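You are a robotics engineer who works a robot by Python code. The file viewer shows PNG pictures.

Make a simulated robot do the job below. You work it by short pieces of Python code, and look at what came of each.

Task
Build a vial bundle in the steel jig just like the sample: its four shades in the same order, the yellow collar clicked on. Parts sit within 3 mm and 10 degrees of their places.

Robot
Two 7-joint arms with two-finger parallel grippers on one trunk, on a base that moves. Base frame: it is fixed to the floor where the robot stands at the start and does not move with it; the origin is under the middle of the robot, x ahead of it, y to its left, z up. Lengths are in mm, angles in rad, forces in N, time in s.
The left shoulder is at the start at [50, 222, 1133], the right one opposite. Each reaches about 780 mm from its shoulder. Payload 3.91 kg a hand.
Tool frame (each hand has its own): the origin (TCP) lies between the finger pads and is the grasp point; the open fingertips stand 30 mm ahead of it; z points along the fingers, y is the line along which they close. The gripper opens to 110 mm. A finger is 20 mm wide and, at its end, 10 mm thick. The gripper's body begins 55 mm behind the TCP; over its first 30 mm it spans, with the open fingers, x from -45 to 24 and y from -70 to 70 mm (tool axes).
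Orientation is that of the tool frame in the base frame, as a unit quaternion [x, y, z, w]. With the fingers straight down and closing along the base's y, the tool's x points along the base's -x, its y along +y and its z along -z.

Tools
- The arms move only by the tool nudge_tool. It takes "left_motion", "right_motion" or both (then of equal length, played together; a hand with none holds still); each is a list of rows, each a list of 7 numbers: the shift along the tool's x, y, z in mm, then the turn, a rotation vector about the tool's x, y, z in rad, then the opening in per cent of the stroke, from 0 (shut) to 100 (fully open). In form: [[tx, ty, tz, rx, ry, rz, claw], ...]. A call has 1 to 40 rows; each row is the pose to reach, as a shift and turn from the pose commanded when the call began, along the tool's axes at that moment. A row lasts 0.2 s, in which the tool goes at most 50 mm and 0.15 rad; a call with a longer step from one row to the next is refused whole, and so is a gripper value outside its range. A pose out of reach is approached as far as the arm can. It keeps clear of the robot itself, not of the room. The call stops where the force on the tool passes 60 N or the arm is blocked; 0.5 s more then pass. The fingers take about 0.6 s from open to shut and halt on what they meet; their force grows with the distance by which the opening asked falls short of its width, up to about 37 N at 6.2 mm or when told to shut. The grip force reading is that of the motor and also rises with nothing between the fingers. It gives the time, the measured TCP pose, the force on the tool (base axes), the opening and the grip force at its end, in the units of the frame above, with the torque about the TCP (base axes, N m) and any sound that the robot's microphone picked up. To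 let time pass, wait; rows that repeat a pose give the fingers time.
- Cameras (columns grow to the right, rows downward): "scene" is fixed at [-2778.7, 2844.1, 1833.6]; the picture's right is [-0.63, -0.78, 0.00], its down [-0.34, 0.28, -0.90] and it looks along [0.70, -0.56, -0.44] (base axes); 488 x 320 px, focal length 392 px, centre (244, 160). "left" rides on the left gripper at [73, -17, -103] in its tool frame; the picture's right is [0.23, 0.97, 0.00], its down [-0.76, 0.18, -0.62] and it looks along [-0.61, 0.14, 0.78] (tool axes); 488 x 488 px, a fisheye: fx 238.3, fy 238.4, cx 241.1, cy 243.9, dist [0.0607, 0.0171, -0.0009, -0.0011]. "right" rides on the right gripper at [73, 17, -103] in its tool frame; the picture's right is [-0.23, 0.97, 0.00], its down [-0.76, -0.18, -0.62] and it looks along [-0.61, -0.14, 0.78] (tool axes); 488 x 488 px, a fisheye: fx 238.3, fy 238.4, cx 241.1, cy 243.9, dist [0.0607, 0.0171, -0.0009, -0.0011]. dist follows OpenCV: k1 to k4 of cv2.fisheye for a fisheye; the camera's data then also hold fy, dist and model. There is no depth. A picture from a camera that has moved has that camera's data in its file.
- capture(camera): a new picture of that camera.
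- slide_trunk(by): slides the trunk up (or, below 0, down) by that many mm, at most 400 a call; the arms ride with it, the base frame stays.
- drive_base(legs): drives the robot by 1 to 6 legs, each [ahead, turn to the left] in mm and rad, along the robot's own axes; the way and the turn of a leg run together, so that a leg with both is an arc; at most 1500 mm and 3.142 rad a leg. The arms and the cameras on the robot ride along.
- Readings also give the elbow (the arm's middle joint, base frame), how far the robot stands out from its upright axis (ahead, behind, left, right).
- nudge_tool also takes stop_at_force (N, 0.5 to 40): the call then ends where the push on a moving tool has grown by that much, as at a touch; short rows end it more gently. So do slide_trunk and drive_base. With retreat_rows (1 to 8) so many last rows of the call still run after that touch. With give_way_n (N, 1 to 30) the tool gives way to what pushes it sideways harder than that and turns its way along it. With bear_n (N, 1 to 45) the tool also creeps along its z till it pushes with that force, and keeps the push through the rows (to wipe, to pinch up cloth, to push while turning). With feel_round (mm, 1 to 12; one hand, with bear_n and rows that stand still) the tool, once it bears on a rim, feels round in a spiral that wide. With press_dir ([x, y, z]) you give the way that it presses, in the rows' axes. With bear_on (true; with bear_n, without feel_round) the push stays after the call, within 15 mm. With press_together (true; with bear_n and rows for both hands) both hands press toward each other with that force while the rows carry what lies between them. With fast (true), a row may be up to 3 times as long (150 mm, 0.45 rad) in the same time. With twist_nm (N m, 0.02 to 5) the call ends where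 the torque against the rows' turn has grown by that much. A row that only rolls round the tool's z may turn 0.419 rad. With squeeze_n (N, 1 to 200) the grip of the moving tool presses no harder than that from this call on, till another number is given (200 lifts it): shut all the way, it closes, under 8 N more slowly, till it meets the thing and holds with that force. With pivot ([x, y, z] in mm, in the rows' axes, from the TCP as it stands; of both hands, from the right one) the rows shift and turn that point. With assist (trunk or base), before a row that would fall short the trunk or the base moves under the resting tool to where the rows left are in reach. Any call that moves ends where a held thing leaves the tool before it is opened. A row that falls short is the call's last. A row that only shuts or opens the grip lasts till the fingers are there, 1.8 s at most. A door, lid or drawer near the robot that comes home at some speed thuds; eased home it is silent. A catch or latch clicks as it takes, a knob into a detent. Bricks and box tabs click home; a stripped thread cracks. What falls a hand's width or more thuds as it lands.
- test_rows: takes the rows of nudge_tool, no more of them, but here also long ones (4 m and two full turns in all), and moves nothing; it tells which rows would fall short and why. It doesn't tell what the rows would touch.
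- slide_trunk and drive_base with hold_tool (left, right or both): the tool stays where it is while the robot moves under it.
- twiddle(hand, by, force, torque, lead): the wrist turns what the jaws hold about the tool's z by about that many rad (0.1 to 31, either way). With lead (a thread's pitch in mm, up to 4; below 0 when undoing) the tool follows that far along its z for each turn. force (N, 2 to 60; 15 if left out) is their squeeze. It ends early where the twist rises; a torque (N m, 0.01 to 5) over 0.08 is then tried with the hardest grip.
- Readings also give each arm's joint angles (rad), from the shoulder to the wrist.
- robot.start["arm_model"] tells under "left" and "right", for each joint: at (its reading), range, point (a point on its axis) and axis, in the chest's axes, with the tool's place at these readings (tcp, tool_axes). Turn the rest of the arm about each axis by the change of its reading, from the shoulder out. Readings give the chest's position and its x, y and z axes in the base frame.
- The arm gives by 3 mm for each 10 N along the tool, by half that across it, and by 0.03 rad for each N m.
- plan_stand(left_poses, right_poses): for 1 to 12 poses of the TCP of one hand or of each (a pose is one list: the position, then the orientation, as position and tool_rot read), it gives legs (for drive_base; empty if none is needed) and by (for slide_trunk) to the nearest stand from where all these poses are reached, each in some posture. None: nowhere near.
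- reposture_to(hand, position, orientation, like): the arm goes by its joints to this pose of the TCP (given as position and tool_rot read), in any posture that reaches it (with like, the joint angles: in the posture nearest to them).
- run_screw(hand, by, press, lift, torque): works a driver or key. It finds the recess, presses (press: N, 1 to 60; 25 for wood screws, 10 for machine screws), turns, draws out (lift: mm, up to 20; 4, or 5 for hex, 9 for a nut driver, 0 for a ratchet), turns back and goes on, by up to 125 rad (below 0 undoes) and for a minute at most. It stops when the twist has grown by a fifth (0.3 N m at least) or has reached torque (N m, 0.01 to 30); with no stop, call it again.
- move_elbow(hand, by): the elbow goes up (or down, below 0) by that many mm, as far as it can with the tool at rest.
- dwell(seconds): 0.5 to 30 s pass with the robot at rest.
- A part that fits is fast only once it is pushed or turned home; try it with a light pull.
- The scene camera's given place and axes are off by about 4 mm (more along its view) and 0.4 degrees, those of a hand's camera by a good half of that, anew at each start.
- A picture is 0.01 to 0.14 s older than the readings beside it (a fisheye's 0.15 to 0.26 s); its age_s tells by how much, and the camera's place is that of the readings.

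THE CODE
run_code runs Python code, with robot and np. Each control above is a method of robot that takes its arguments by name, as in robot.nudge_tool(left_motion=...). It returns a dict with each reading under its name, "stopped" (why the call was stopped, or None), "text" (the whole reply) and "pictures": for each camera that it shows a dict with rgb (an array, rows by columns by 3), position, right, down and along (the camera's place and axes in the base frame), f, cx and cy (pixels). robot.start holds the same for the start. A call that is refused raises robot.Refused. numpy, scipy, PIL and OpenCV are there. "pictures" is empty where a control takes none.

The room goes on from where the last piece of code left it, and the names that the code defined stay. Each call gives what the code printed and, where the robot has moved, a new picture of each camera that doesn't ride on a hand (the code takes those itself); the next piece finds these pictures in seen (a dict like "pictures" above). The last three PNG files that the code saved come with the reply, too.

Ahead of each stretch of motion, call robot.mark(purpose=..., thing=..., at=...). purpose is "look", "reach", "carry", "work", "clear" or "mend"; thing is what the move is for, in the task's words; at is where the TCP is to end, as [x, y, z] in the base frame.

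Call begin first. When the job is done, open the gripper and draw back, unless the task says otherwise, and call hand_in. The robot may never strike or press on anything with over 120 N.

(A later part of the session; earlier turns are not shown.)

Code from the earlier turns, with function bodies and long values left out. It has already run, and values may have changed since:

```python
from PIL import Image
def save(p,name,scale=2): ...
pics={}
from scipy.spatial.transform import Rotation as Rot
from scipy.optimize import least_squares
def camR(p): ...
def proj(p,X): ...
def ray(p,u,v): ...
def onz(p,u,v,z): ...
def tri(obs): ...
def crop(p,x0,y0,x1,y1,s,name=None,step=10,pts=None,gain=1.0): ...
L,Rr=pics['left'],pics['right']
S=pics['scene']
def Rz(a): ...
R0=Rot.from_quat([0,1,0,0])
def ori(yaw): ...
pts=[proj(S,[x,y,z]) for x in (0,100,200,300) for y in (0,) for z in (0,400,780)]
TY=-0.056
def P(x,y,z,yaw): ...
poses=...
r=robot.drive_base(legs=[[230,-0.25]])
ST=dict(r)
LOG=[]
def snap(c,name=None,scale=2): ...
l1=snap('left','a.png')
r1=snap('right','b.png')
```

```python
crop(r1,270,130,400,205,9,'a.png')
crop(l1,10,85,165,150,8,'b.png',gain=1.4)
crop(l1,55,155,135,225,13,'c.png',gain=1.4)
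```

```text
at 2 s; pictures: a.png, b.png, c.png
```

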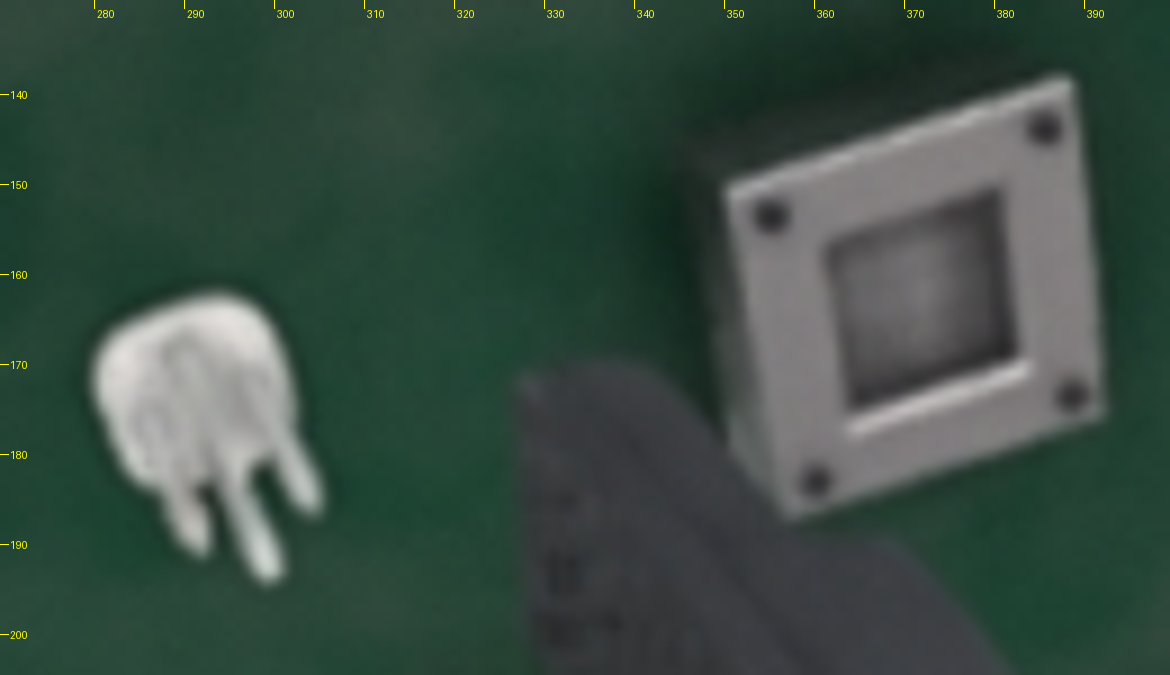

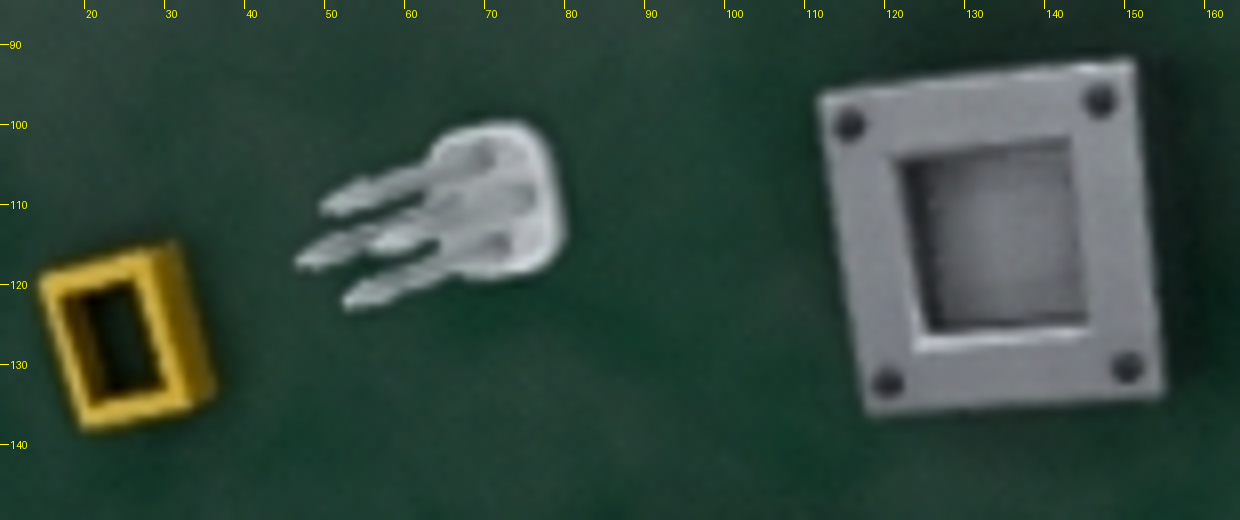

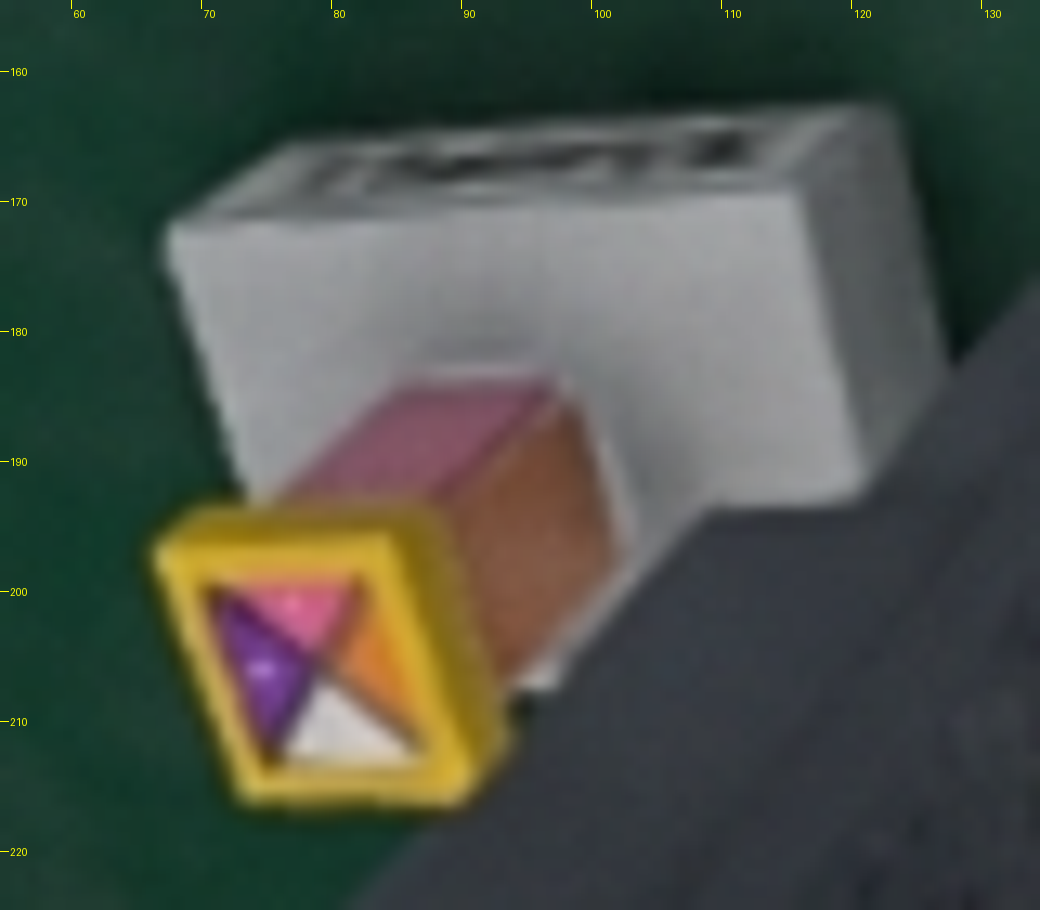

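```python
for p,c in ((L,'left'),(Rr,'right')):
    p['cam']=c; p['tcp']=np.array(robot.start[c+'_position'],float); p['q']=np.array(robot.start[c+'_tool_rot'],float); p['w']=110
for p in (L,l1,Rr,r1):
    Rt=Rot.from_quat(p['q']); print(p['cam'],Rt.inv().apply(p['position']-p['tcp']), (Rt.inv().as_matrix()@camR(p)).T.ravel())
def blob(p,u,v,rad=3.2,dark=True):
    g=p['rgb'].astype(float).mean(2)
    for it in range(5):
        x0,y0=int(round(u)),int(round(v)); R_=int(rad+2)
        ys,xs=np.mgrid[y0-R_:y0+R_+1,x0-R_:x0+R_+1]; a=g[ys,xs]; d=np.hypot(xs-u,ys-v)
        bg=np.median(a[(d>rad-0.7)&(d<rad+0.7)]); w=(bg-a) if dark else (a-bg)
        w=np.clip(w-0.25*w[d<rad].max(),0,None)*(d<rad)
        u,v=(w*xs).sum()/w.sum(),(w*ys).sum()/w.sum()
    return np.array([u,v])
# screws: 0 near-right(-y), 1 near-left, 2 far-left, 3 far-right
obs={}
obs['L0']=[blob(L,*x,rad=2.6) for x in [(61.6,187),(84,191.8),(86,213.8),(64.7,208.8)]]
obs['l1']=[blob(l1,*x) for x in [(115.6,100),(147,97),(150.4,130.4),(120.5,132.3)]]
obs['r1']=[blob(r1,*x) for x in [(355.3,153.5),(385.6,143.9),(388.7,173.5),(360.3,183)]]
for i in range(4): print(tri([(l1,*obs['l1'][i]),(r1,*obs['r1'][i])]),tri([(l1,*obs['l1'][i]),(L,*obs['L0'][i])]))
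print('tips')
print('far',tri([(l1,52.6,122.5),(r1,299.7,194)]))
print('left',tri([(l1,55.8,115.5),(r1,304.8,186.7)]))
print('right',tri([(l1,46.6,117.5),(r1,292.2,191.2)]))
print('near',onz(l1,49.5,110.8,842))
print('collar',[tri([(l1,*a),(r1,*b)]) for a,b in [((14.3,118.8),(214.3,201)),((19.7,138.2),(224,220.5))]])
print('sample collar',[onz(l1,u,v,875).round(1) for u,v in [(66.3,196.3),(84.7,195.5),(90.5,216.5),(73,216.3)]])
print(tri([(l1,66.3,196.3),(L,22,249)]),tri([(l1,90.5,216.5),(L,39.5,265)]))
print('plinth',tri([(l1,67.3,172),(L,24.5,222.5)]),tri([(l1,115.7,169.3),(L,60.5,231.7)]),tri([(l1,76.5,165.5),(L,33,215)]),tri([(l1,122.8,162.3),(L,67.5,224)]))
print('sample foot',tri([(l1,97.3,183.7),(L,46.3,238.2)]))
crop(l1,200,100,390,170,6,'a.png',gain=1.4)
crop(r1,205,185,255,228,16,'b.png')
```

```text
left [  72.333  -16.448 -103.733] [ 0.224  0.975  0.003 -0.762  0.177 -0.623 -0.607  0.137  0.782]
left [  73.849  -15.506 -101.9  ] [ 0.225  0.974  0.001 -0.762  0.176 -0.623 -0.608  0.14   0.782]
right [  71.9   17.2 -102.8] [-0.227  0.974 -0.    -0.761 -0.177 -0.624 -0.608 -0.142  0.781]
right [  74.158   15.074 -102.6  ] [-0.227  0.974  0.003 -0.762 -0.175 -0.623 -0.606 -0.144  0.782]
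(array([ 602.048, -256.702,  804.451]), [array([ 0.3, -0.9]), array([-0.1,  0.9])]) (array([ 602.341, -256.128,  810.801]), [array([-1.1, -0.3]), array([0.8, 0.3])])
(array([ 605.589, -202.748,  804.302]), [array([ 0.3, -0.8]), array([-0.1,  0.8])]) (array([ 606.143, -202.19 ,  809.566]), [array([-0.5, -0.1]), array([0.4, 0.1])])
(array([ 659.719, -206.19 ,  803.782]), [array([ 0.3, -0.7]), array([-0.1,  0.8])]) (array([ 658.317, -202.965,  816.032]), [array([-0.5, -0.1]), array([0.3, 0.1])])
(array([ 656.491, -260.164,  804.301]), [array([ 0.3, -0.6]), array([-0.1,  0.6])]) (array([ 655.842, -258.604,  810.938]), [array([-0.7, -0.2]), array([0.5, 0.2])])
tips
far (array([ 612.469, -363.812,  838.16 ]), [array([ 0.4, -1.1]), array([-0.1,  1.3])])
left (array([ 603.201, -352.597,  839.393]), [array([ 0.3, -0.8]), array([-0.1,  0.9])])
right (array([ 602.101, -372.248,  839.658]), [array([ 0.4, -0.9]), array([-0.1,  1.1])])
near [ 594.193 -361.551  842.   ]
collar [(array([ 586.626, -500.584,  789.606]), [array([ 0.5, -1.4]), array([-0. ,  1.7])]), (array([ 628.117, -504.977,  789.647]), [array([ 0.3, -0.8]), array([-0.,  1.])])]
sample collar [array([ 734.5, -357.9,  875. ]), array([ 736.6, -318.6,  875. ]), array([ 777.7, -323.6,  875. ]), array([ 774.9, -362. ,  875. ])]
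(array([ 731.005, -352.219,  882.265]), [array([-0.6, -0. ]), array([0.4, 0. ])]) (array([ 775.157, -320.675,  879.165]), [array([-0.3, -0. ]), array([0.2, 0. ])])
plinth (array([ 709.877, -387.524,  818.405]), [array([-0.7, -0. ]), array([0.6, 0.1])]) (array([ 718.154, -282.663,  815.371]), [array([-0.6, -0.1]), array([0.5, 0.1])]) (array([ 710.138, -387.537,  784.964]), [array([-0.5, -0. ]), array([0.4, 0.1])]) (array([ 715.737, -280.548,  786.809]), [array([-0.5, -0.1]), array([0.4, 0.1])])
sample foot (array([ 737.52 , -322.532,  826.484]), [array([-0.7, -0.1]), array([0.5, 0.1])])
at 2 s; pictures: a.png, b.png
```

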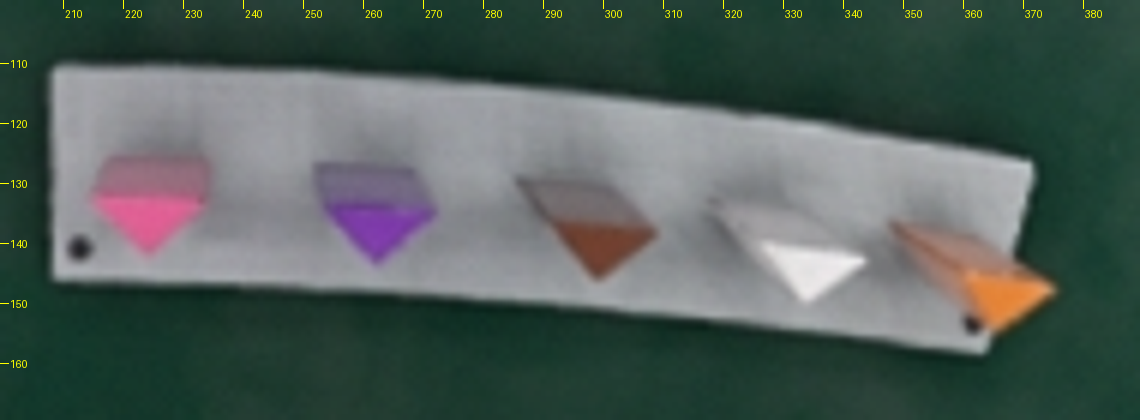

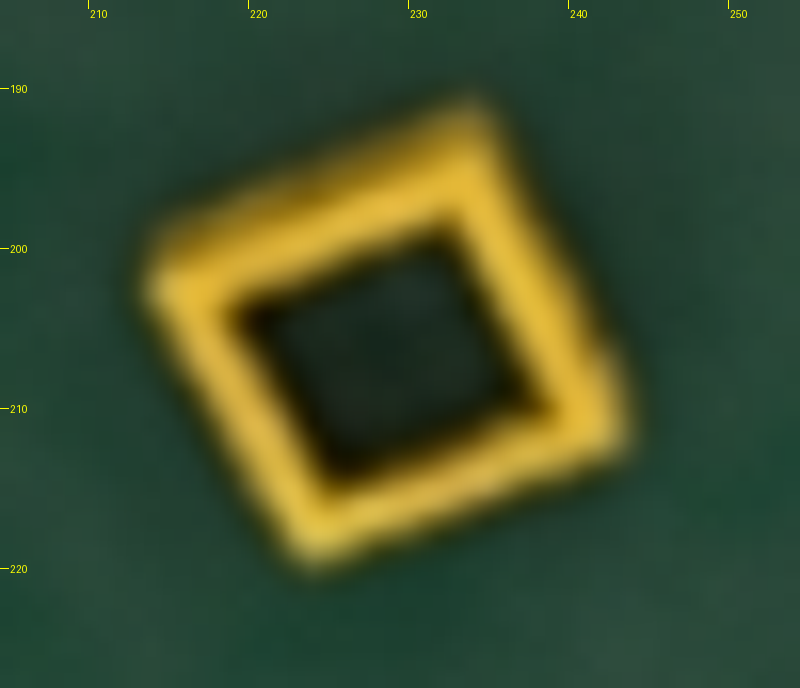

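```python
l2=snap('left'); r2=snap('right')
for a,b in ((l1,l2),(r1,r2)):
    print(a['position'],b['position'],a['along'],b['along'],a['age_s'],b['age_s'],np.abs(a['rgb'].astype(float)-b['rgb']).mean())
obs['l2']=[blob(l2,*x) for x in obs['l1']]; obs['r2']=[blob(r2,*x) for x in obs['r1']]
print(np.array(obs['l2'])-obs['l1'],np.array(obs['r2'])-obs['r1'])
print(robot.test_rows(right_motion=[[0,0,10,0,0,0,100]]))
```

```text
[ 589.9  -57.  1193.5] [ 589.9  -57.  1193.5] [ 0.623 -0.013 -0.782] [ 0.623 -0.013 -0.782] 0.231 0.231 4.279753706440921
[ 433.  -367.2 1152. ] [ 433.  -367.2 1152. ] [ 0.552 -0.289 -0.782] [ 0.552 -0.289 -0.782] 0.164 0.164 10.821151628146556
[[-0.01  -0.001]
 [-0.009  0.009]
 [-0.009 -0.021]
 [-0.007 -0.014]] [[-0.012 -0.006]
 [ 0.001 -0.003]
 [-0.029 -0.009]
 [ 0.003  0.003]]
{'stopped': None, 'text': 'every row is in reach', 'every row is in reach': '', 'pictures': {}}
at 2 s; pictures: scene
```

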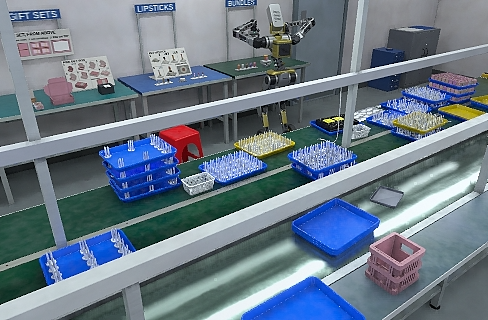

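```python
CMD={}; YAW={'left':-0.248,'right':-0.250}
def set_cmd(h,r=None):
    r=r or ST
    CMD[h]=dict(p=np.array(r[h+'_position'],float),R=Rot.from_quat(r[h+'_tool_rot']))
for h,p in (('left',l1),('right',r1)):
    off=np.array([73,-17 if h=='left' else 17,-103])
    CMD[h]=dict(p=p['position']-ori(YAW[h]).apply(off),yaw=YAW[h],o=100)
print(CMD)
def row(h,p,yaw,o):
    c=CMD[h]; d=ori(c['yaw']).inv().apply(np.array(p,float)-c['p'])
    return [float(d[0]),float(d[1]),float(d[2]),0.,0.,float(-(yaw-c['yaw'])),float(o)]
def path(h,wps,blend=25):
    c=CMD[h]; W=[np.r_[c['p'],c['yaw'],c['o']]]+[np.array(w,float) for w in wps]
    pts=[W[0]]
    for i in range(1,len(W)-1):
        a,b,d=W[i-1],W[i],W[i+1]
        bl=blend[i-1] if isinstance(blend,(list,tuple)) else blend
        la=np.linalg.norm((b-a)[:3]); lb=np.linalg.norm((d-b)[:3])
        s=b+(a-b)*min(.5,bl/max(la,1e-6)); e=b+(d-b)*min(.5,bl/max(lb,1e-6))
        for t in np.linspace(0,1,12): pts.append((1-t)**2*s+2*t*(1-t)*b+t*t*e)
    pts.append(W[-1]); return np.array(pts)
def cost(pts,v,w):
    d=np.diff(pts,axis=0); return np.r_[0,np.cumsum(np.maximum(np.linalg.norm(d[:,:3],axis=1)/v,np.abs(d[:,3])/w)+1e-9)]
def prof(n):
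    k=np.arange(n); sp=np.minimum(1,np.minimum((k+1)/2.5,(n-k)/3.5)); return np.cumsum(sp)/sp.sum(),sp.sum()/sp.max()
def plan(left=None,right=None,v=42,w=0.145,blend=25,nmin=2):
    PT={h:path(h,x,blend) for h,x in (('left',left),('right',right)) if x is not None}
    C={h:cost(p,v,w) for h,p in PT.items()}; need=max(c[-1] for c in C.values())
    n=nmin
    while prof(n)[1]<need: n+=1
    s=prof(n)[0]; out={}
    for h in PT:
        Q=np.array([np.interp(s*C[h][-1],C[h],PT[h][:,j]) for j in range(5)]).T
        out[h+'_motion']=[row(h,q[:3],q[3],q[4]) for q in Q]
    return out,{h:PT[h][-1] for h in PT}
def show(r,hs):
    print('t',r['clock'],'stopped',r['stopped'],[l for l in r['text'].split('\n') if not any(l.startswith(k) for k in ('clock','left_','right_','trunk','robot x','stands','chest'))])
    for h in hs:
        Rm=Rot.from_quat(r[h+'_tool_rot']); e=(Rm*ori(CMD[h]['yaw']).inv()).as_rotvec()
        print(h,'pos',r[h+'_position'],'err',np.array(r[h+'_position'])-CMD[h]['p'],e,'F',r[h+'_force'],'T',r[h+'_torque'],'w',r[h+'_grip_width'],r[h+'_finger_force'],'j',r[h+'_joint angles'])
HIST=[]
def run(out,ends,hold=0,**kw):
    global ST
    if hold: out={k:v+[v[-1]]*hold for k,v in out.items()}
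    r=robot.nudge_tool(**out,**kw); ST=dict(r); HIST.append(ST)
    for h,e in ends.items():
        if r['stopped']: CMD[h]=dict(p=np.array(r[h+'_position'],float),yaw=e[3],o=e[4])
        else: CMD[h]=dict(p=e[:3].copy(),yaw=e[3],o=e[4])
    show(r,list(ends)); return r
def move(left=None,right=None,v=42,w=0.145,blend=25,nmin=2,hold=0,**kw):
    out,ends=plan(left,right,v,w,blend,nmin); return run(out,ends,hold,**kw)
TY=-0.062; H=np.pi/2
rows=[row('left',[678,80,900],TY+H,40),row('left',[678,80,865],TY+H,40),row('left',[678,80,935],TY+H,40),row('left',[660,-70,935],TY+2*H,40),row('left',[640,-231,935],TY+3*H,40),row('left',[640,-231,870],TY+3*H,40)]
print(robot.test_rows(left_motion=rows)['text'])
rows=[row('left',[678,135,900],TY+H,40),row('left',[678,135,865],TY+H,40),row('left',[678,135,935],TY+H,40),row('left',[631,-222,935],TY,40),row('left',[631,-222,870],TY,40)]
print(robot.test_rows(left_motion=rows)['text'])
rows=[row('right',[602,-362,900],TY-H/2,40),row('right',[602,-362,850],TY-H/2,40),row('right',[602,-362,900],TY-H/2,40),row('right',[631,-231,900],TY-H/2,40),row('right',[608,-481,900],TY,40),row('right',[608,-481,812],TY,40),row('right',[631,-231,900],TY,40)]
print(robot.test_rows(right_motion=rows)['text'])
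```

```text
{'left': {'p': array([ 664.84 ,  -58.439, 1090.5  ]), 'yaw': -0.248, 'o': 100}, 'right': {'p': array([ 499.525, -401.732, 1049.   ]), 'yaw': -0.25, 'o': 100}}
every row is in reach
every row is in reach
right hand would fall short: row 4, 5, 6, 7 (row 4: joint 1, 2 at its end (1 is at the shoulder); short by 76.0 mm and 0.0 rad; another posture of the arm reaches the last pose; with assist the robot looks for a place from which the rows are in reach)
at 2 s; pictures: scene
```

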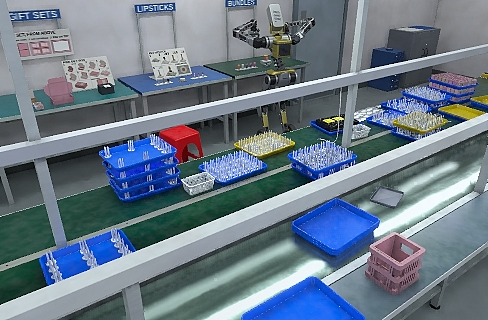

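```python
AM=robot.start['arm_model']
def fk(h,q,st=None):
    st=st or ST; m=AM[h]; Rm=np.eye(3); t=np.zeros(3); el=None
    for i in range(7):
        a=np.array(m['axis'][i]); a=a/np.linalg.norm(a); p=np.array(m['point'][i])
        if i==3: el=Rm@p+t
        Ri=Rot.from_rotvec(a*(q[i]-m['at'][i])).as_matrix()
        t=Rm@(p-Ri@p)+t; Rm=Rm@Ri
    C=np.array(st['chest axes']).T; cp=np.array(st['chest position'])
    return C@(Rm@np.array(m['tcp'])+t)+cp, C@Rm@np.array(m['tool_axes']).T, C@el+cp
for h in ('left','right'): print(fk(h,ST[h+'_joint angles']))
```

```text
(array([ 664.918,  -58.311, 1091.395]), array([[-0.97 ,  0.245,  0.   ],
       [ 0.245,  0.97 ,  0.   ],
       [ 0.   ,  0.   , -1.   ]]), array([ 612.584,  215.088, 1204.755]))
(array([ 500.104, -400.391, 1050.25 ]), array([[-0.969,  0.246,  0.   ],
       [ 0.246,  0.969, -0.001],
       [-0.   , -0.002, -1.   ]]), array([ 237.151, -509.352, 1287.758]))
at 2 s; pictures: none, as the robot has not moved
```

```python
def ik(h,p,yaw,q0,elz=None,lim=True):
    rg=np.array(AM[h]['range']); Rt=ori(yaw).as_matrix()
    def f(q):
        P_,R_,e=fk(h,q); r=np.r_[P_-p,200*Rot.from_matrix(R_@Rt.T).as_rotvec(),0.05*(q-q0)]
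        return np.r_[r,0.3*(e[2]-elz)] if elz is not None else r
    s=least_squares(f,np.clip(q0,rg[:,0]+1e-3,rg[:,1]-1e-3),bounds=(rg[:,0],rg[:,1]) if lim else (-np.inf,np.inf))
    return s.x,np.linalg.norm(s.fun[:6]),fk(h,s.x)[2]
qr=np.array(ST['right_joint angles'])
for nm,p,yaw in (('white',[602,-362,900],TY-H/2),('jig',[631,-231,900],TY-H/2),('jig0',[631,-231,900],TY),('collar',[608,-481,812],TY)):
    print(nm)
    for q0 in (qr,np.array([1.8,0.44,1.41,1.6,1.3,1.8,1.9]),np.array([1.8,0.44,1.41,1.6,-1.8,-1.8,-1.2])):
        q=q0
        for elz in (1250,1200,1150,1100,1050):
            q,e,el=ik('right',np.array(p,float),yaw,q,elz); print('  ',elz,q.round(2),round(e,1),el.round())
```

```text
white
   1250 [-1.02  2.51  0.63  1.76 -1.17  0.95 -1.75] 0.0 [ 387. -470. 1250.]
   1200 [-1.15  2.39  0.85  1.77 -1.33  1.1  -1.69] 0.6 [ 376. -493. 1215.]
   1150 [-1.15  2.38  0.85  1.78 -1.34  1.1  -1.69] 2.5 [ 374. -495. 1214.]
   1100 [-1.15  2.37  0.85  1.78 -1.34  1.1  -1.69] 4.4 [ 371. -497. 1213.]
   1050 [-1.15  2.36  0.86  1.79 -1.35  1.1  -1.69] 6.4 [ 368. -499. 1212.]
   1250 [ 2.12 -0.4   2.57  1.67  1.02  0.95  2.94] 26.9 [ 480. -212. 1266.]
   1200 [ 2.11 -0.4   2.57  1.66  1.01  0.96  2.95] 27.3 [ 482. -212. 1263.]
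   1150 [ 2.1  -0.4   2.57  1.64  1.    0.96  2.96] 28.0 [ 483. -213. 1260.]
   1100 [ 2.09 -0.4   2.57  1.63  1.    0.96  2.98] 29.2 [ 484. -213. 1257.]
   1050 [ 2.08 -0.4   2.57  1.61  0.99  0.96  2.99] 30.7 [ 486. -213. 1255.]
   1250 [ 2.12 -0.4   2.57  1.67 -2.12 -0.95 -0.21] 26.9 [ 480. -212. 1266.]
   1200 [ 2.11 -0.4   2.57  1.66 -2.13 -0.96 -0.19] 27.2 [ 482. -212. 1263.]
   1150 [ 2.1  -0.4   2.57  1.64 -2.14 -0.96 -0.18] 28.0 [ 483. -213. 1260.]
   1100 [ 2.09 -0.4   2.57  1.63 -2.15 -0.96 -0.16] 29.2 [ 484. -213. 1257.]
   1050 [ 2.08 -0.4   2.57  1.61 -2.15 -0.96 -0.15] 30.7 [ 486. -213. 1255.]
jig
   1250 [-1.15  2.57  0.93  1.88 -1.34  0.97 -1.41] 42.2 [ 413. -458. 1228.]
   1200 [-1.15  2.57  0.93  1.88 -1.34  0.97 -1.41] 42.2 [ 413. -458. 1228.]
   1150 [-1.15  2.57  0.93  1.88 -1.34  0.97 -1.41] 42.2 [ 413. -458. 1228.]
   1100 [-1.15  2.57  0.93  1.88 -1.34  0.97 -1.41] 42.2 [ 413. -458. 1228.]
   1050 [-1.15  2.57  0.93  1.88 -1.34  0.97 -1.41] 42.2 [ 413. -458. 1228.]
   1250 [ 1.99 -0.4   2.57  1.4   1.12  1.26  3.  ] 112.2 [ 495. -216. 1232.]
   1200 [ 1.98 -0.4   2.57  1.39  1.12  1.26  3.  ] 112.2 [ 496. -216. 1230.]
   1150 [ 1.97 -0.4   2.57  1.38  1.12  1.26  3.  ] 112.3 [ 497. -216. 1227.]
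   1100 [ 1.96 -0.4   2.57  1.37  1.12  1.26  3.  ] 112.5 [ 498. -216. 1225.]
   1050 [ 1.95 -0.4   2.57  1.36  1.12  1.25  3.  ] 112.8 [ 499. -217. 1222.]
   1250 [ 1.91 -0.4   2.57  1.15 -2.2  -1.36  0.2 ] 106.9 [ 502. -217. 1212.]
   1200 [ 1.89 -0.4   2.57  1.1  -2.22 -1.37  0.24] 106.9 [ 503. -218. 1207.]
   1150 [ 1.87 -0.4   2.57  1.06 -2.24 -1.39  0.28] 107.0 [ 504. -218. 1201.]
   1100 [ 1.85 -0.4   2.57  1.01 -2.27 -1.41  0.32] 107.4 [ 506. -219. 1195.]
   1050 [ 1.82 -0.4   2.57  0.95 -2.3  -1.43  0.37] 108.1 [ 507. -219. 1188.]
jig0
   1250 [-1.15  2.57  0.93  1.88 -1.34  0.97 -2.19] 42.2 [ 413. -458. 1228.]
   1200 [-1.15  2.57  0.93  1.88 -1.34  0.97 -2.19] 42.2 [ 413. -458. 1228.]
   1150 [-1.15  2.57  0.93  1.88 -1.34  0.97 -2.19] 42.2 [ 413. -458. 1228.]
   1100 [-1.15  2.57  0.93  1.88 -1.34  0.97 -2.19] 42.2 [ 413. -458. 1228.]
   1050 [-1.15  2.57  0.93  1.88 -1.34  0.97 -2.2 ] 42.2 [ 413. -458. 1228.]
   1250 [ 1.91 -0.4   2.57  1.14  0.94  1.36  2.56] 107.0 [ 502. -217. 1212.]
   1200 [ 1.89 -0.4   2.57  1.1   0.92  1.37  2.59] 106.9 [ 503. -218. 1207.]
   1150 [ 1.87 -0.4   2.57  1.06  0.9   1.39  2.63] 107.0 [ 505. -218. 1201.]
   1100 [ 1.85 -0.4   2.57  1.01  0.87  1.41  2.68] 107.4 [ 506. -219. 1195.]
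   1050 [ 1.82 -0.4   2.57  0.95  0.84  1.43  2.72] 108.1 [ 507. -219. 1187.]
   1250 [ 1.91 -0.4   2.57  1.14 -2.2  -1.36 -0.59] 106.9 [ 502. -217. 1212.]
   1200 [ 1.89 -0.4   2.57  1.1  -2.22 -1.37 -0.55] 106.9 [ 503. -218. 1207.]
   1150 [ 1.87 -0.4   2.57  1.06 -2.24 -1.39 -0.51] 107.0 [ 505. -218. 1201.]
   1100 [ 1.85 -0.4   2.57  1.01 -2.27 -1.41 -0.47] 107.4 [ 506. -219. 1195.]
   1050 [ 1.82 -0.4   2.57  0.95 -2.3  -1.43 -0.42] 108.1 [ 507. -219. 1188.]
collar
   1250 [-1.15  2.57  0.29  1.46 -0.88  0.67 -3.  ] 8.0 [ 409. -466. 1219.]
   1200 [-1.15  2.55  0.3   1.47 -0.89  0.68 -3.  ] 7.9 [ 406. -469. 1218.]
   1150 [-1.15  2.53  0.31  1.47 -0.91  0.69 -3.  ] 8.5 [ 402. -473. 1217.]
   1100 [-1.15  2.51  0.33  1.48 -0.93  0.69 -3.  ] 9.6 [ 398. -476. 1216.]
   1050 [-1.15  2.49  0.34  1.48 -0.95  0.7  -3.  ] 11.1 [ 394. -480. 1215.]
   1250 [ 1.88 -0.11  2.57  1.43  0.94  0.74  2.08] 3.7 [ 501. -303. 1208.]
   1200 [ 1.85 -0.13  2.53  1.41  0.98  0.77  2.07] 0.0 [ 504. -299. 1200.]
   1150 [ 1.67 -0.31  2.18  1.41  1.36  1.02  1.94] 0.0 [ 514. -252. 1150.]
   1100 [ 1.47 -0.4   1.87  1.41  1.61  1.23  1.92] 0.2 [ 511. -228. 1100.]
   1050 [ 1.26 -0.4   1.55  1.38  1.83  1.44  1.96] 5.7 [ 500. -226. 1049.]
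   1250 [ 1.88 -0.11  2.57  1.43 -2.2  -0.74 -1.06] 3.7 [ 501. -303. 1208.]
   1200 [ 1.85 -0.13  2.53  1.41 -2.16 -0.77 -1.07] 0.0 [ 504. -299. 1200.]
   1150 [ 1.67 -0.31  2.18  1.41 -1.78 -1.02 -1.2 ] 0.0 [ 514. -252. 1150.]
   1100 [ 1.47 -0.4   1.87  1.41 -1.53 -1.23 -1.22] 0.2 [ 511. -228. 1100.]
   1050 [ 1.26 -0.4   1.55  1.38 -1.31 -1.44 -1.18] 5.7 [ 500. -226. 1049.]
at 2 s; pictures: none, as the robot has not moved
```

```python
for nm,p,yaw in (('pre',[585,-368,1000],TY-H/2),('white',[602,-362,850],TY-H/2),('jig',[631,-231,900],TY-H/2),('jig0',[631,-231,900],TY),('collar',[608,-481,812],TY)):
    print(nm)
    q=np.array([1.8,0.44,-1.41,1.6,-1.3,1.8,-1.9])
    for elz in (1250,1200,1150,1100,1050):
        q,e,el=ik('right',np.array(p,float),yaw,q,elz); print('  ',elz,q.round(2),round(e,1),el.round())
qe,e,el=ik('right',np.array([585,-368,1000.]),TY-H/2,np.array([1.8,0.44,-1.41,1.6,-1.3,1.8,-1.9]),1200)
for t in np.linspace(0,1,11):
    P_,R_,e=fk('right',qr+(qe-qr)*t); print(P_.round(),R_[:,2].round(2),e.round())
```

```text
pre
   1250 [ 2.21  0.84 -2.22  1.83 -1.2   1.34 -1.73] 0.0 [ 336. -502. 1250.]
   1200 [ 1.95  0.92 -1.87  1.83 -1.35  1.52 -1.68] 0.0 [ 339. -518. 1200.]
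   1150 [ 1.64  0.94 -1.48  1.83 -1.49  1.7  -1.65] 0.0 [ 345. -523. 1150.]
   1100 [ 1.36  0.89 -1.1   1.83 -1.63  1.89 -1.65] 0.0 [ 354. -517. 1100.]
   1050 [ 1.19  0.83 -0.88  1.83 -1.73  2.01 -1.66] 2.4 [ 361. -507. 1067.]
white
   1250 [ 2.02  0.58 -2.57  1.73 -1.21  0.83 -1.73] 1.2 [ 408. -462. 1230.]
   1200 [ 1.91  0.69 -2.38  1.72 -1.36  0.97 -1.68] 0.0 [ 395. -484. 1200.]
   1150 [ 1.69  0.81 -2.04  1.72 -1.55  1.18 -1.65] 0.0 [ 377. -505. 1150.]
   1100 [ 1.42  0.86 -1.67  1.72 -1.71  1.37 -1.66] 0.0 [ 363. -512. 1100.]
   1050 [ 1.14  0.85 -1.3   1.72 -1.86  1.56 -1.7 ] 0.0 [ 352. -506. 1050.]
jig
   1250 [ 2.03  0.31 -2.35  1.69 -1.12  0.95 -1.48] 0.0 [ 454. -393. 1250.]
   1200 [ 1.85  0.44 -2.08  1.69 -1.35  1.16 -1.39] 0.0 [ 450. -427. 1200.]
   1150 [ 1.65  0.51 -1.81  1.69 -1.53  1.36 -1.37] 0.0 [ 446. -444. 1150.]
   1100 [ 1.44  0.53 -1.55  1.69 -1.69  1.54 -1.37] 0.0 [ 441. -448. 1100.]
   1050 [ 1.23  0.5  -1.28  1.69 -1.85  1.73 -1.41] 0.0 [ 435. -439. 1050.]
jig0
   1250 [ 2.03  0.3  -2.35  1.69 -1.12  0.95 -2.26] 0.0 [ 454. -393. 1250.]
   1200 [ 1.85  0.44 -2.08  1.69 -1.35  1.16 -2.18] 0.0 [ 450. -427. 1200.]
   1150 [ 1.65  0.51 -1.81  1.69 -1.53  1.36 -2.15] 0.0 [ 446. -444. 1150.]
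   1100 [ 1.44  0.53 -1.55  1.69 -1.69  1.54 -2.16] 0.0 [ 441. -448. 1100.]
   1050 [ 1.23  0.5  -1.28  1.69 -1.85  1.73 -2.2 ] 0.0 [ 435. -439. 1050.]
collar
   1250 [ 1.88  0.74 -2.57  1.43 -1.15  0.86 -2.92] 3.6 [ 383. -497. 1186.]
   1200 [ 1.87  0.74 -2.57  1.42 -1.14  0.86 -2.93] 0.9 [ 384. -496. 1184.]
   1150 [ 1.71  0.86 -2.26  1.41 -1.36  1.02 -2.87] 0.0 [ 362. -514. 1150.]
   1100 [ 1.41  0.95 -1.78  1.41 -1.61  1.23 -2.85] 0.0 [ 340. -524. 1100.]
   1050 [ 1.09  0.94 -1.28  1.41 -1.83  1.42 -2.88] 0.0 [ 326. -519. 1050.]
[ 500. -400. 1050.] [ 0. -0. -1.] [ 237. -509. 1288.]
[ 482. -447. 1053.] [ 0.06  0.04 -1.  ] [ 191. -520. 1268.]
[ 467. -475. 1044.] [ 0.11  0.11 -0.99] [ 159. -529. 1236.]
[ 462. -485. 1025.] [ 0.15  0.2  -0.97] [ 145. -537. 1198.]
[ 469. -479. 1003.] [ 0.17  0.29 -0.94] [ 148. -544. 1160.]
[ 487. -459.  986.] [ 0.17  0.36 -0.92] [ 168. -549. 1130.]
[ 510. -431.  975.] [ 0.14  0.4  -0.9 ] [ 201. -552. 1112.]
[ 534. -402.  971.] [ 0.09  0.4  -0.91] [ 240. -551. 1110.]
[ 554. -377.  975.] [ 0.04  0.33 -0.94] [ 281. -546. 1125.]
[ 571. -364.  983.] [ 0.01  0.19 -0.98] [ 315. -535. 1156.]
[ 585. -368. 1000.] [-0.  0. -1.] [ 339. -518. 1200.]
at 2 s; pictures: none, as the robot has not moved
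```

```python
pe=np.array([598,-361,950.]); ye=-0.08-H/2
qe,e,el=ik('right',pe,ye,np.array([1.8,0.8,-1.8,1.8,-1.4,1.5,-1.7]),1170); print(qe,el)
robot.mark(purpose='reach',thing='white stem base',at=pe.tolist())
r=robot.reposture_to(hand='right',position=pe.tolist(),orientation=ori(ye).as_quat().tolist(),like=qe.tolist())
ST=dict(r); HIST.append(ST); CMD['right']=dict(p=pe,yaw=ye,o=100); show(r,['left','right']); print(r['chest position'])
r3=snap('right','a.png')
print(Rot.from_quat(r3['q']).inv().apply(r3['position']-r3['tcp']))
```

```text
[ 1.773  0.888 -1.815  1.795 -1.465  1.459 -1.638] [ 356.017 -515.574 1170.   ]
t 6.7 stopped None []
left pos [665.7, -60.1, 1091.5] err [ 0.86  -1.661  1.   ] [ 0.     0.    -0.001] F [0.8, 0.5, 0.0] T [0.03, 0.02, -0.02] w 110.3 0.0 j [1.824, 0.44, -1.421, 1.595, -1.33, 1.817, -1.939]
right pos [597.8, -360.7, 950.0] err [-0.2  0.3  0. ] [0.    0.    0.001] F [0.3, -0.2, 1.2] T [-0.03, -0.01, 0.0] w 109.8 0.1 j [1.784, 0.885, -1.827, 1.799, -1.461, 1.454, -1.635]
[222.8, -26.9, 1134.5]
[  71.314   16.395 -102.3  ]
at 7 s; pictures: scene, a.png
```

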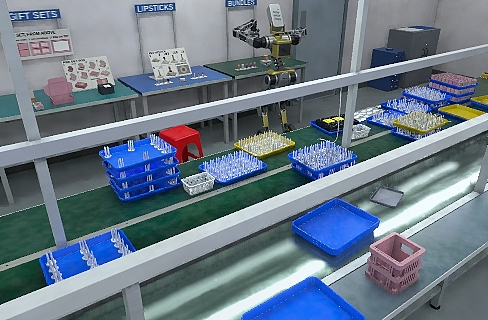

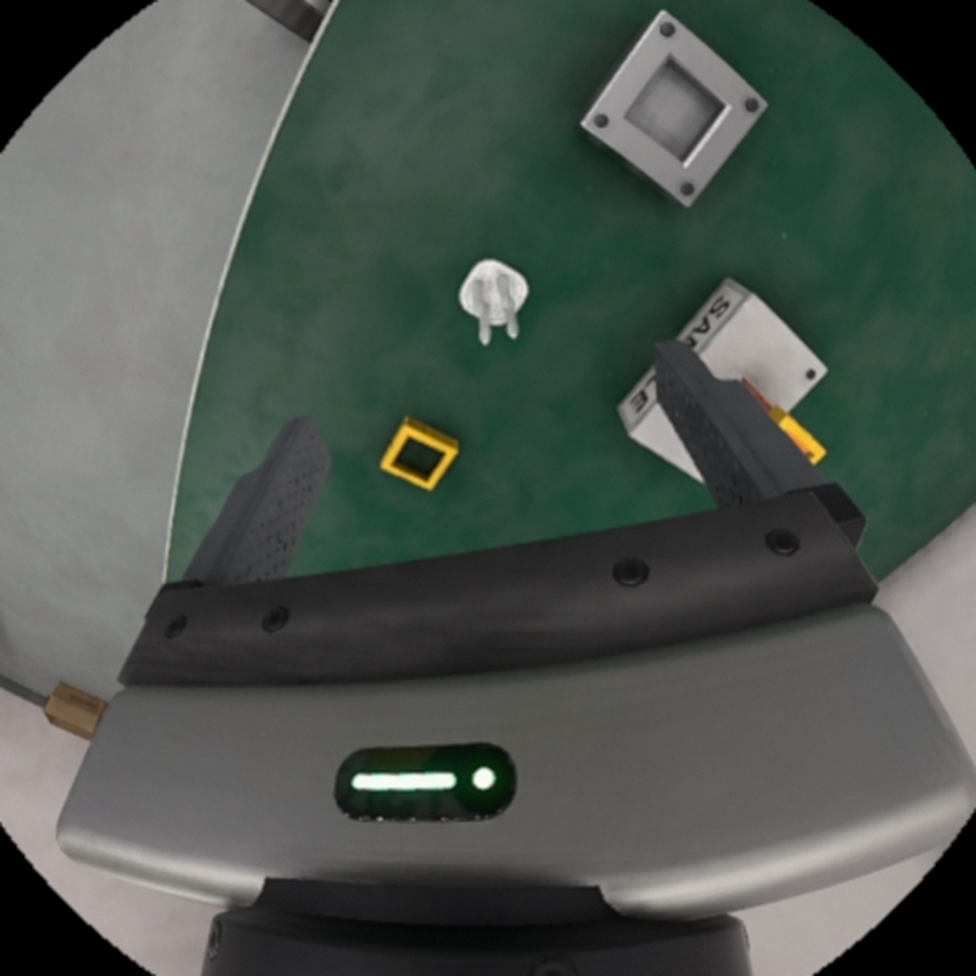

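```python
crop(r3,220,122,275,180,18,'a.png',step=5)
crop(r3,285,0,390,110,9,'b.png')
a=crop(r3,115,195,180,270,9,gain=1.8); b=crop(r3,315,160,380,235,9,gain=1.8)
im=Image.new('RGB',(a.width*2,a.height)); im.paste(a,(0,0)); im.paste(b,(a.width,0)); im.save('c.png')
```

```text
at 7 s; pictures: a.png, b.png, c.png
```

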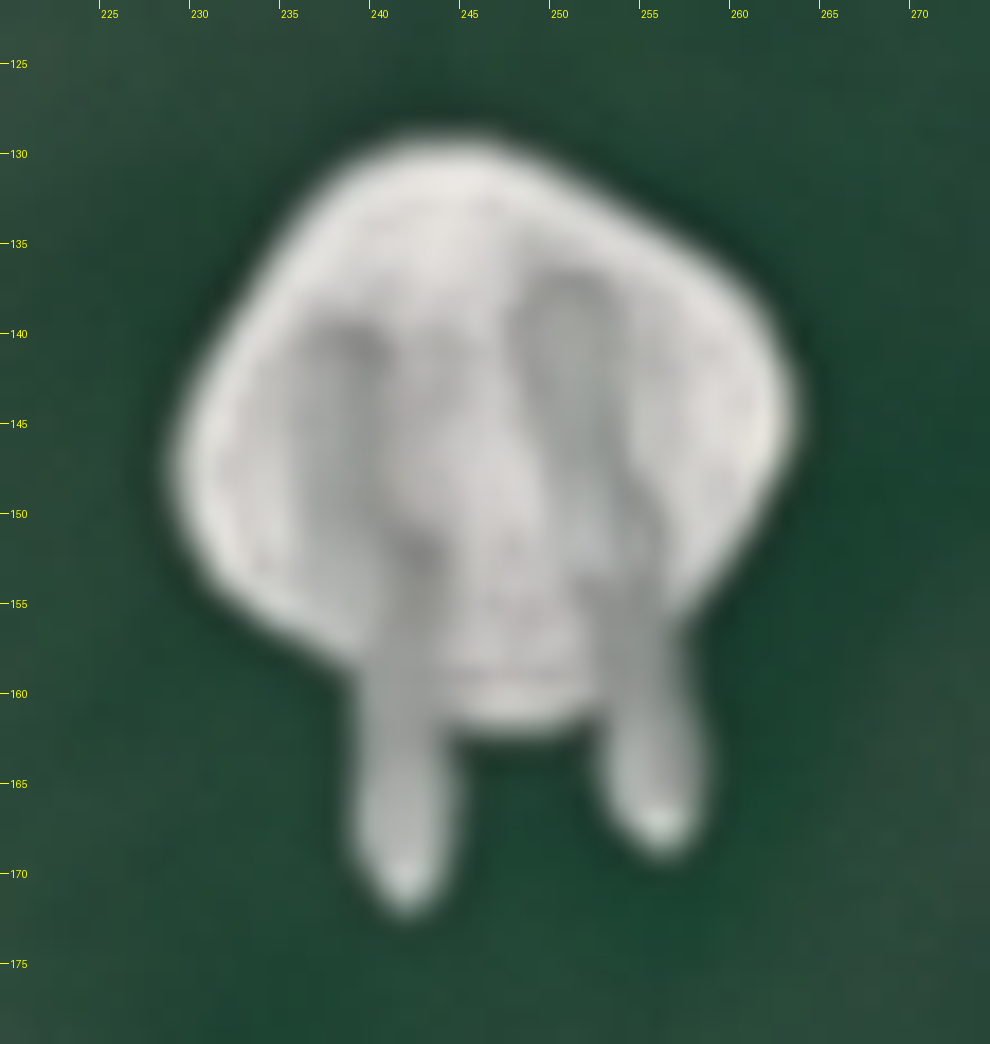

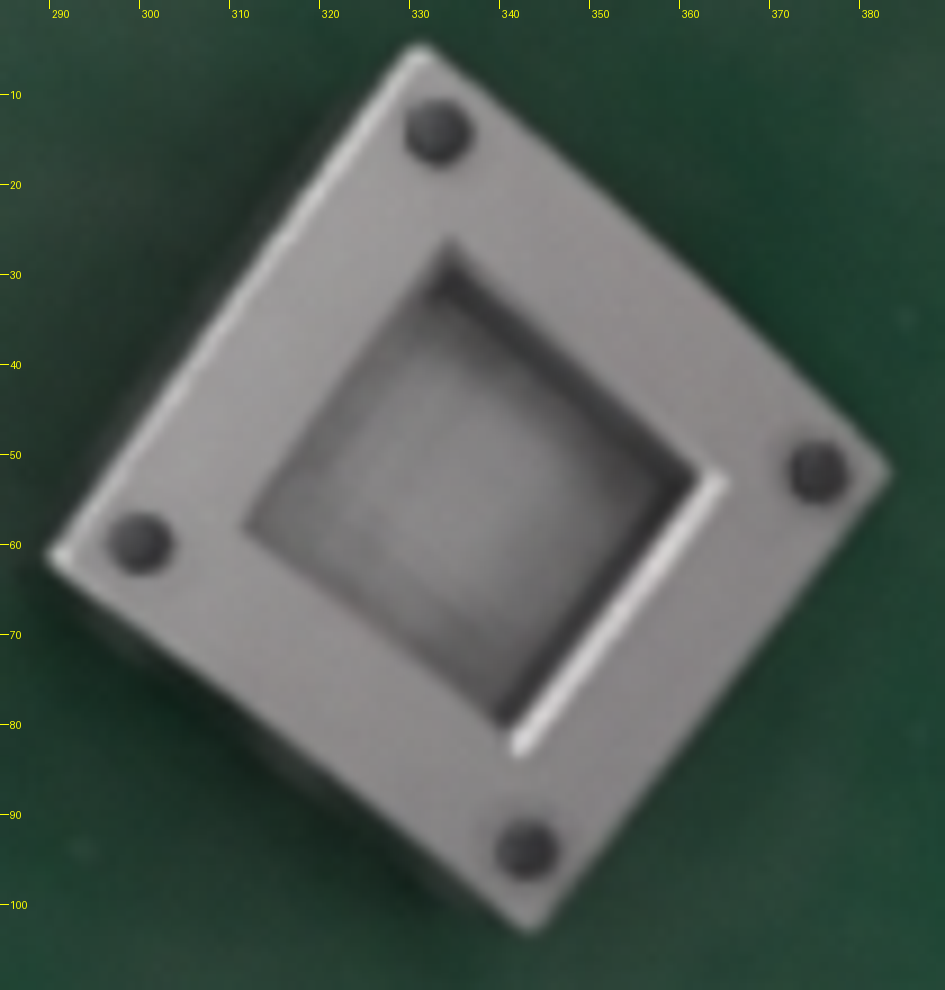

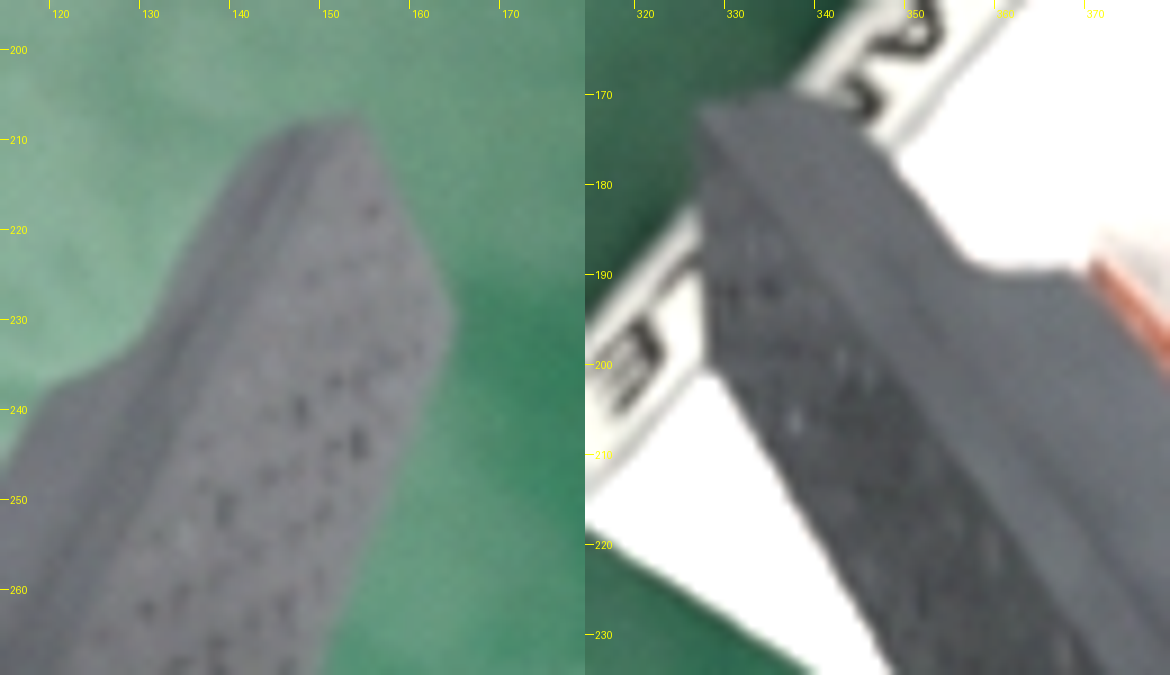

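```python
def side(ims,name):
    im=Image.new('RGB',(sum(i.width for i in ims),max(i.height for i in ims))); x=0
    for i in ims: im.paste(i,(x,0)); x+=i.width
    im.save(name)
side([crop(l1,115,165,170,230,10,gain=3,step=5),crop(l1,305,200,360,265,10,gain=3,step=5)],'a.png')
crop(r3,183,200,238,252,18,'b.png',step=5)
side([crop(r1,135,198,180,248,12,gain=2,step=5),crop(r1,315,160,360,210,12,gain=2,step=5)],'c.png')
```

```text
at 7 s; pictures: a.png, b.png, c.png
```

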